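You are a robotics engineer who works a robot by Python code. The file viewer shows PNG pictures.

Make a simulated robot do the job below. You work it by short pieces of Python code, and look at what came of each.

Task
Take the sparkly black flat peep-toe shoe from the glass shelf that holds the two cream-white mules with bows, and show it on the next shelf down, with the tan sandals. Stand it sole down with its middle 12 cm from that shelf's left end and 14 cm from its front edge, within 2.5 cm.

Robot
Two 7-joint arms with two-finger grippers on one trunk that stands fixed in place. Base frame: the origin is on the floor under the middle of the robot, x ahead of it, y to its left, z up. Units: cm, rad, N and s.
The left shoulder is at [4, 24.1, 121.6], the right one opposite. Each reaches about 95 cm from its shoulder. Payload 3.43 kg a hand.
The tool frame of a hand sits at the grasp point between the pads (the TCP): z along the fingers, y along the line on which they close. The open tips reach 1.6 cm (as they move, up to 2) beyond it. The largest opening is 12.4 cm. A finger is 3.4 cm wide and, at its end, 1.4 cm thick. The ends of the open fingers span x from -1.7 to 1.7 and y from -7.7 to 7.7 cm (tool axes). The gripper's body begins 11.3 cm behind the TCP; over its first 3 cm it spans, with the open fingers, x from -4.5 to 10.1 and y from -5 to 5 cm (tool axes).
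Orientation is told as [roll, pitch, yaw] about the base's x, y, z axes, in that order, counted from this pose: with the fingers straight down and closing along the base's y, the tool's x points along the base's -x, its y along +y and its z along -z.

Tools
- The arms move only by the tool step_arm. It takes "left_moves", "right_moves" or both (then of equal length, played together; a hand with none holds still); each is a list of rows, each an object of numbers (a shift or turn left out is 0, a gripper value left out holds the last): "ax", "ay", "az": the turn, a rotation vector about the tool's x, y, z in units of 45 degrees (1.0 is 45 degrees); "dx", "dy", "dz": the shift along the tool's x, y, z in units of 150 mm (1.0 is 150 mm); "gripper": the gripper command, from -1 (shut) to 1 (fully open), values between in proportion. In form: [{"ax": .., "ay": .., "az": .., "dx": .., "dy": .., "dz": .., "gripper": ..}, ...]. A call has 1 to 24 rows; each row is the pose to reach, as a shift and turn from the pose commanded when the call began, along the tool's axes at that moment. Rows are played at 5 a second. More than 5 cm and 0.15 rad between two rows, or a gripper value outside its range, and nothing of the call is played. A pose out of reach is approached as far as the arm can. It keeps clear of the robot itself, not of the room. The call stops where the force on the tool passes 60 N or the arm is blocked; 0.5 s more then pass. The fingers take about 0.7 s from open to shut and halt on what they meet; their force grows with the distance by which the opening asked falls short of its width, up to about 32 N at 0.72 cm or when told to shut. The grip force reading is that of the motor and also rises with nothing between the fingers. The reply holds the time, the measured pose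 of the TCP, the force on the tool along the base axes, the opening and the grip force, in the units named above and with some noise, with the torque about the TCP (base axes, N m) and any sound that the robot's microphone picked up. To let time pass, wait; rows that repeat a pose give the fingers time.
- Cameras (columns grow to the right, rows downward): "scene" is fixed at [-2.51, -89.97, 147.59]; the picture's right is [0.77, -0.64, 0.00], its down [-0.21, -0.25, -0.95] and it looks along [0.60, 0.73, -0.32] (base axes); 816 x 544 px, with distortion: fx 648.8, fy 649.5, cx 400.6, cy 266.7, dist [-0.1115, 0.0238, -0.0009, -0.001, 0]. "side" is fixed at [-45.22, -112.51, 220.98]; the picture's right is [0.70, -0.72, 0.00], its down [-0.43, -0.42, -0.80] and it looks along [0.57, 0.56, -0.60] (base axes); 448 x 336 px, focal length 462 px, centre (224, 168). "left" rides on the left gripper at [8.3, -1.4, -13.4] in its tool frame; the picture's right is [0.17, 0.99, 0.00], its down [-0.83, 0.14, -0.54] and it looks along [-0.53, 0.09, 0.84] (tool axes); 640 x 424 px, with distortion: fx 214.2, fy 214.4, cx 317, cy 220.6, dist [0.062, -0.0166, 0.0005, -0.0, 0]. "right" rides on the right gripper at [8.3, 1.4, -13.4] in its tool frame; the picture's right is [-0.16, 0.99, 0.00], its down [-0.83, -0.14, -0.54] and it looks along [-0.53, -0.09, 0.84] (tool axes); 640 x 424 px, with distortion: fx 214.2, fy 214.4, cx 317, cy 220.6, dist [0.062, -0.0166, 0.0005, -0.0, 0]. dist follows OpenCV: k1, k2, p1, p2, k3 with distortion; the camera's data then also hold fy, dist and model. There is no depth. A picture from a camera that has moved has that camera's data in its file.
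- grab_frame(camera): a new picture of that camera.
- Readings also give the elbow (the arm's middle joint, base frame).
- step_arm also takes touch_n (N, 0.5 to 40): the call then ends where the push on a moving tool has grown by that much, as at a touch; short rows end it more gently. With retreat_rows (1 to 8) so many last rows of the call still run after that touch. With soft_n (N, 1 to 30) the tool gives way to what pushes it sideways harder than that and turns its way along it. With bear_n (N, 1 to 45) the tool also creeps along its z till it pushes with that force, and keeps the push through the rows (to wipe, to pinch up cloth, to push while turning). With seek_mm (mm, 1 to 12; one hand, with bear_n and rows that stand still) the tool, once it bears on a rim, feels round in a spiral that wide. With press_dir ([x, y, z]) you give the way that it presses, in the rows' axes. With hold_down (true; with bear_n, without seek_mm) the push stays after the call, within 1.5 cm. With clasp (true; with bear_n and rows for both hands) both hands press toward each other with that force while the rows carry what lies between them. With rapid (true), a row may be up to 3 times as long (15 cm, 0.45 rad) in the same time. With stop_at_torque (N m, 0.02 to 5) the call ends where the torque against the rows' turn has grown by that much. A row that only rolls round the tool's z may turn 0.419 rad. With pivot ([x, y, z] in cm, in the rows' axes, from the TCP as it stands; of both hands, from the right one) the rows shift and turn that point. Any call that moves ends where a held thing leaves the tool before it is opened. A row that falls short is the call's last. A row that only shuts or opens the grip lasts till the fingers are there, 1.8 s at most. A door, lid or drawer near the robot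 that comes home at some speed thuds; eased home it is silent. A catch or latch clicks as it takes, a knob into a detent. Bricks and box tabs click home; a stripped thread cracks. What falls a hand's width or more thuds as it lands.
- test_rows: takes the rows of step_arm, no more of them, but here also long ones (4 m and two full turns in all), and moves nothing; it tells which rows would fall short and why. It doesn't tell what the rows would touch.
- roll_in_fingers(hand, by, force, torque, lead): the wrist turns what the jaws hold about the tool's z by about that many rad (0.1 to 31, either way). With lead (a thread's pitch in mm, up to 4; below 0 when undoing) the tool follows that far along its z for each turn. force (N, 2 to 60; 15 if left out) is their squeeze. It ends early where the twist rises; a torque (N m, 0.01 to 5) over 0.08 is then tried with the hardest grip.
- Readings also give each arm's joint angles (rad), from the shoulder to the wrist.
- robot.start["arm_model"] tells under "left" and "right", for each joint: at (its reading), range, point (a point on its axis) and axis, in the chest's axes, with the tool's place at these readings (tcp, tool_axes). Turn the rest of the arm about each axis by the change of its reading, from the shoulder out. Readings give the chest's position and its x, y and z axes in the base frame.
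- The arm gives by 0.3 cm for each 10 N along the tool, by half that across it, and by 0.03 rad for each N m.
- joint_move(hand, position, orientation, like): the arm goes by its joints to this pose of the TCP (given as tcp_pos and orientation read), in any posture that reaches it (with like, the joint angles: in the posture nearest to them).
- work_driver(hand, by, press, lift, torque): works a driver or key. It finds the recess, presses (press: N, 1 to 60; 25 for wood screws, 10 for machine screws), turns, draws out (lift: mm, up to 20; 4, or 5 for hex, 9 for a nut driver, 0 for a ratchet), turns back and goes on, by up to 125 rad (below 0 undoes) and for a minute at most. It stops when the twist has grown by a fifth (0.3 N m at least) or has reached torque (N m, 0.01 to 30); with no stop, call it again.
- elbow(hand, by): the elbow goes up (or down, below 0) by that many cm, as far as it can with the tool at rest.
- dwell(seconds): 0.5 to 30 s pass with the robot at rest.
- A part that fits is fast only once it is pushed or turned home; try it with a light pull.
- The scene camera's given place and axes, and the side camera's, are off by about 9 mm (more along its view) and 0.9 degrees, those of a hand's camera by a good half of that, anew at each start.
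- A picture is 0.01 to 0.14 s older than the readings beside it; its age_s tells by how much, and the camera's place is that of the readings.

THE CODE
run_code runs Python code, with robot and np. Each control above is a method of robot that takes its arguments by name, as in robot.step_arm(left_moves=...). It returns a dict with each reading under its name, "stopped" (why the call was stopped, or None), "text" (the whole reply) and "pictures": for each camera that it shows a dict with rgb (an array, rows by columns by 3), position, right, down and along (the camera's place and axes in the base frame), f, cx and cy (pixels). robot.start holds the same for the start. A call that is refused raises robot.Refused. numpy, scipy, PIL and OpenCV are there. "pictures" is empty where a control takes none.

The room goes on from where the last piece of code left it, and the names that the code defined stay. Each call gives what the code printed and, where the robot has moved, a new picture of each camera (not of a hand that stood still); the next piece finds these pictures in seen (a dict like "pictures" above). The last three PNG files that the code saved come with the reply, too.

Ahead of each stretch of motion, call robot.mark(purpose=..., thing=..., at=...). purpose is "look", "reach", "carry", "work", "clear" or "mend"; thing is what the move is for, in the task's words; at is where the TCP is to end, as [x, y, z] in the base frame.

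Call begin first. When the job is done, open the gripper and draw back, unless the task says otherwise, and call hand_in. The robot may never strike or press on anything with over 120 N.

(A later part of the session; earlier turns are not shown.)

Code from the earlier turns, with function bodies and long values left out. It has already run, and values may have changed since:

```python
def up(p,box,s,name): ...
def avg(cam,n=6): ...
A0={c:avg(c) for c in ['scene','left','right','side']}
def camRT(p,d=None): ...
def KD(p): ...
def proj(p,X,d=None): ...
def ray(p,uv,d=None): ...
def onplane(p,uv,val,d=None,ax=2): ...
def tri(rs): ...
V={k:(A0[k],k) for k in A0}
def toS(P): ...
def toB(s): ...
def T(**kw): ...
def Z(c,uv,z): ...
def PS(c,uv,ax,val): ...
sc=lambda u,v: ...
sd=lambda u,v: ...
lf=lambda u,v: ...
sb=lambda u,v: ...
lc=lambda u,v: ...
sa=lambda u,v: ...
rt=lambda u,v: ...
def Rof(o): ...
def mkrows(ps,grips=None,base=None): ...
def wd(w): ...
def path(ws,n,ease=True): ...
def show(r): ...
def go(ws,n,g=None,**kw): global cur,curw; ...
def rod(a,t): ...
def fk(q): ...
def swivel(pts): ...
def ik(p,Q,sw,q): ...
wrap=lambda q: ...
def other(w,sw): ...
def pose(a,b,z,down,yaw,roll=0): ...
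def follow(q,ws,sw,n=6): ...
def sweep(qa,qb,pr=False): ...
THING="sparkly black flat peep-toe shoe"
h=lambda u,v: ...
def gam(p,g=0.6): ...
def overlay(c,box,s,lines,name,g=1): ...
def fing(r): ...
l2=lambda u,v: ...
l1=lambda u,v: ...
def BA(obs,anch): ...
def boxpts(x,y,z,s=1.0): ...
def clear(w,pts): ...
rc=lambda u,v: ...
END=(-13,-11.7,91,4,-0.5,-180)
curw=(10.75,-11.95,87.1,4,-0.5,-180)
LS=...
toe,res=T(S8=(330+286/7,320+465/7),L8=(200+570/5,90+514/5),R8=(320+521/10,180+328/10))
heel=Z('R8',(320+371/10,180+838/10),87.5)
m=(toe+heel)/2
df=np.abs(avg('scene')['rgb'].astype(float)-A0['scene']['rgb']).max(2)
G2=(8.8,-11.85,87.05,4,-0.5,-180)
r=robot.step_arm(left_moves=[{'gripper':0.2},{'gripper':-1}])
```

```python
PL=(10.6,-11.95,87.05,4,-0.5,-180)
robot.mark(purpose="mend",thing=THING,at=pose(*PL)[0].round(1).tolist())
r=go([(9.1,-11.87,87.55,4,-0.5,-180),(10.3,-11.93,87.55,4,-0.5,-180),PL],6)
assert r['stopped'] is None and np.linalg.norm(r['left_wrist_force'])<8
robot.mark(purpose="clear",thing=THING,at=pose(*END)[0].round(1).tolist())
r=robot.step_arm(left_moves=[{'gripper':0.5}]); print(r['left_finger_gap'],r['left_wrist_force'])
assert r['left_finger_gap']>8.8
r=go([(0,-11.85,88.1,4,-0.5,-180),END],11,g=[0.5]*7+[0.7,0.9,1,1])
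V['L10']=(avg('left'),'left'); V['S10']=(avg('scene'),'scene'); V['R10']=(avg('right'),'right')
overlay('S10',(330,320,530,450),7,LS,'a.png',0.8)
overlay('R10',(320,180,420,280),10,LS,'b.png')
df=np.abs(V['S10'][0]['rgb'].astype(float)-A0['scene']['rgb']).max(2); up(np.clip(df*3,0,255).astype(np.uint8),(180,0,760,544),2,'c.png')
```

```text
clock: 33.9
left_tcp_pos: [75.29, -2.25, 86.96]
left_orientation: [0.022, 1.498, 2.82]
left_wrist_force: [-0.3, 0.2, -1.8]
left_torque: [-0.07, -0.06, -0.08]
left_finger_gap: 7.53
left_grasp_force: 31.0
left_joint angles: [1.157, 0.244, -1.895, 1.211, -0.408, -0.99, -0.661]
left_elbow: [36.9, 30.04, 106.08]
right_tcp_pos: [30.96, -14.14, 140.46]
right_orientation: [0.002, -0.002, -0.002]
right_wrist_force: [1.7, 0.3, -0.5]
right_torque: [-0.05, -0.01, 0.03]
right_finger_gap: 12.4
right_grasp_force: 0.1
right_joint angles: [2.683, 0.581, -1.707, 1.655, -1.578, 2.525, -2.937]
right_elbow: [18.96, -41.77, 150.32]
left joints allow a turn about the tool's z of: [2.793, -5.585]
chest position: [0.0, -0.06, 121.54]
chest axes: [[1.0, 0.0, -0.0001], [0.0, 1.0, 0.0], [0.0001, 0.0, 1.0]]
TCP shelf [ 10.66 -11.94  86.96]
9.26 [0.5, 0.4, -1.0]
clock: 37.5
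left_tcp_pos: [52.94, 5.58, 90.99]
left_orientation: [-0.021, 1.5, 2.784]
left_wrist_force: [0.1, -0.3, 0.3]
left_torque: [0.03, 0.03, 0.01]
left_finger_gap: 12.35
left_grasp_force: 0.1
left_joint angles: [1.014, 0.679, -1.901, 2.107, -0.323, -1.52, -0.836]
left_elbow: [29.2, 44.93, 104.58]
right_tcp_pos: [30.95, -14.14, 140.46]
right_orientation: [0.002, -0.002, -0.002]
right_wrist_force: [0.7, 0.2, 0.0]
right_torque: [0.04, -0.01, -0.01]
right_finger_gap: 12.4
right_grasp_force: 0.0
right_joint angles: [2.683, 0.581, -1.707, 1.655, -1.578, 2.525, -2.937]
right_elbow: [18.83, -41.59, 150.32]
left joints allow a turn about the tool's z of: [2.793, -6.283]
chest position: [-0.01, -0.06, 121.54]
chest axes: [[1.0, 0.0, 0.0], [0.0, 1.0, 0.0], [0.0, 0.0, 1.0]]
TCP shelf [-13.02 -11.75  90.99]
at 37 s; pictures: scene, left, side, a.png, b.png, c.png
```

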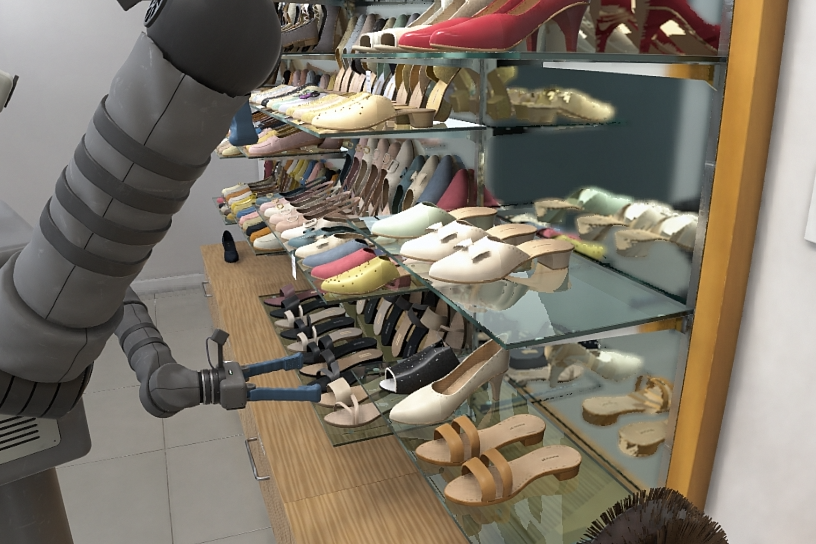

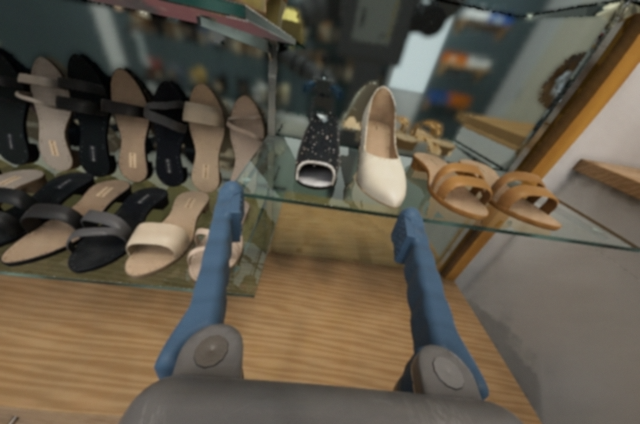

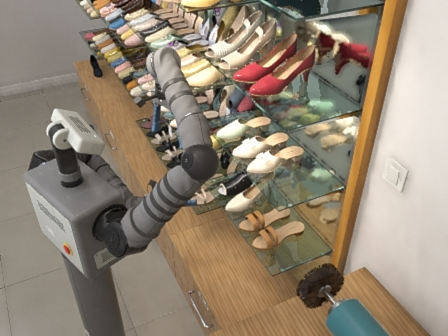

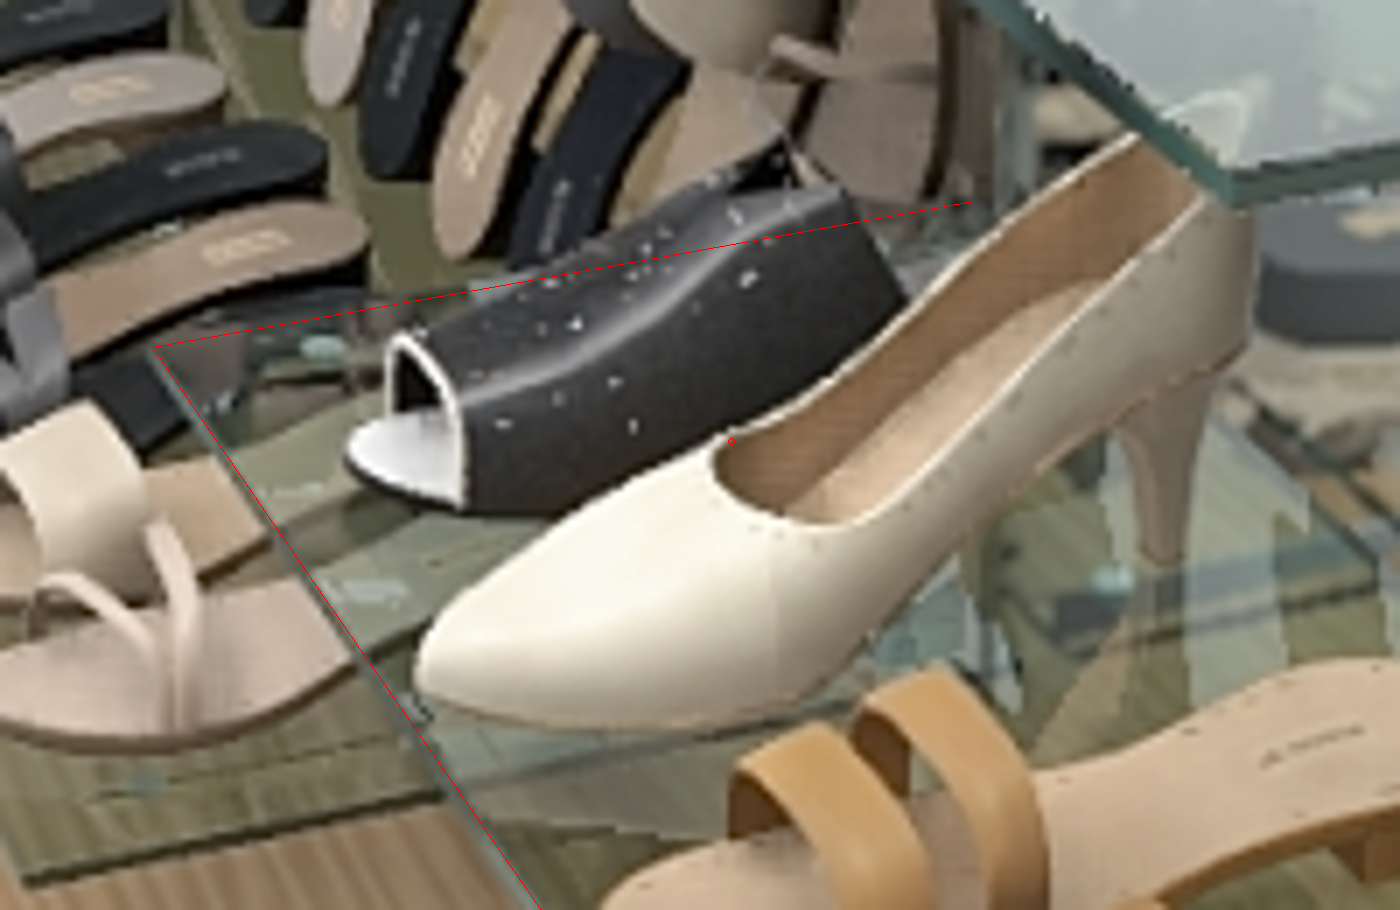

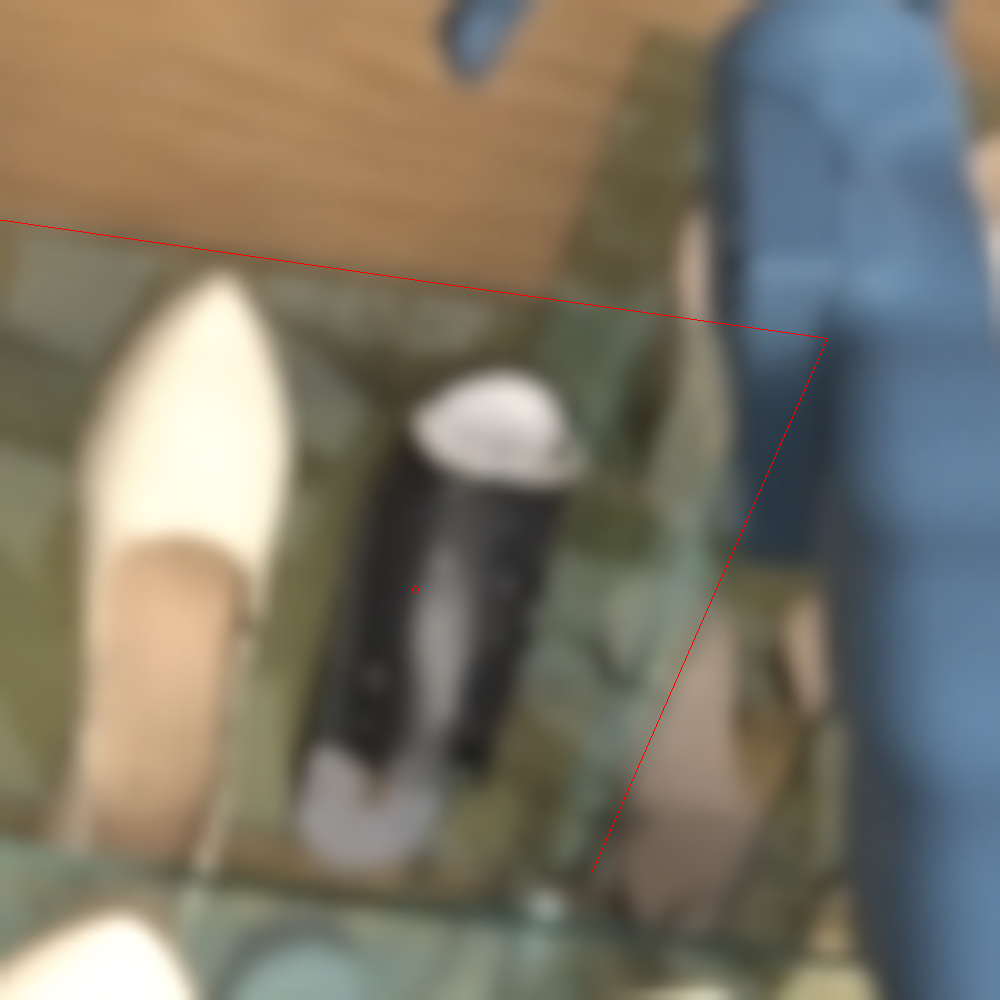

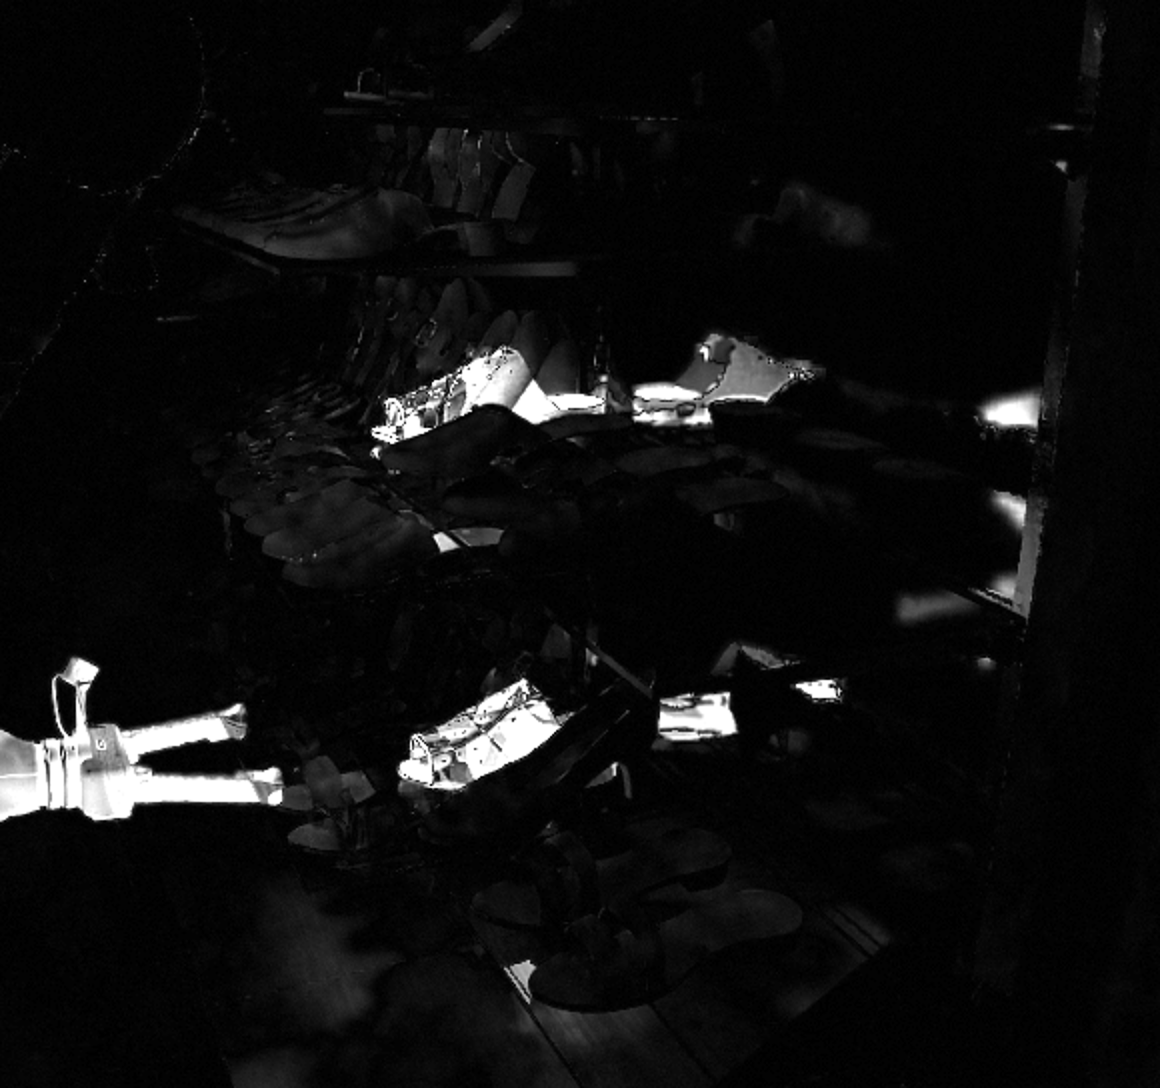

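```python
toe,res=T(S10=(330+348/7,320+454/7),R10=(320+505/10,180+370/10))
heel=Z('R10',(320+358/10,180+868/10),87.5); m=(toe+heel)/2
print(toe,res,heel,'middle',m,'off by',np.hypot(m[0]-14,m[1]+12))
```

```text
[  2.  -12.4  86.4] {'S10': [0.1, -0.0], 'R10': [0.0, -0.0]} [ 26.5 -11.7  87.5] middle [ 14.25 -12.05  86.95] off by 0.25495097567963937
at 37 s; pictures: none, as the robot has not moved
```

Request:
hand_in()

```text
Handed in.
```

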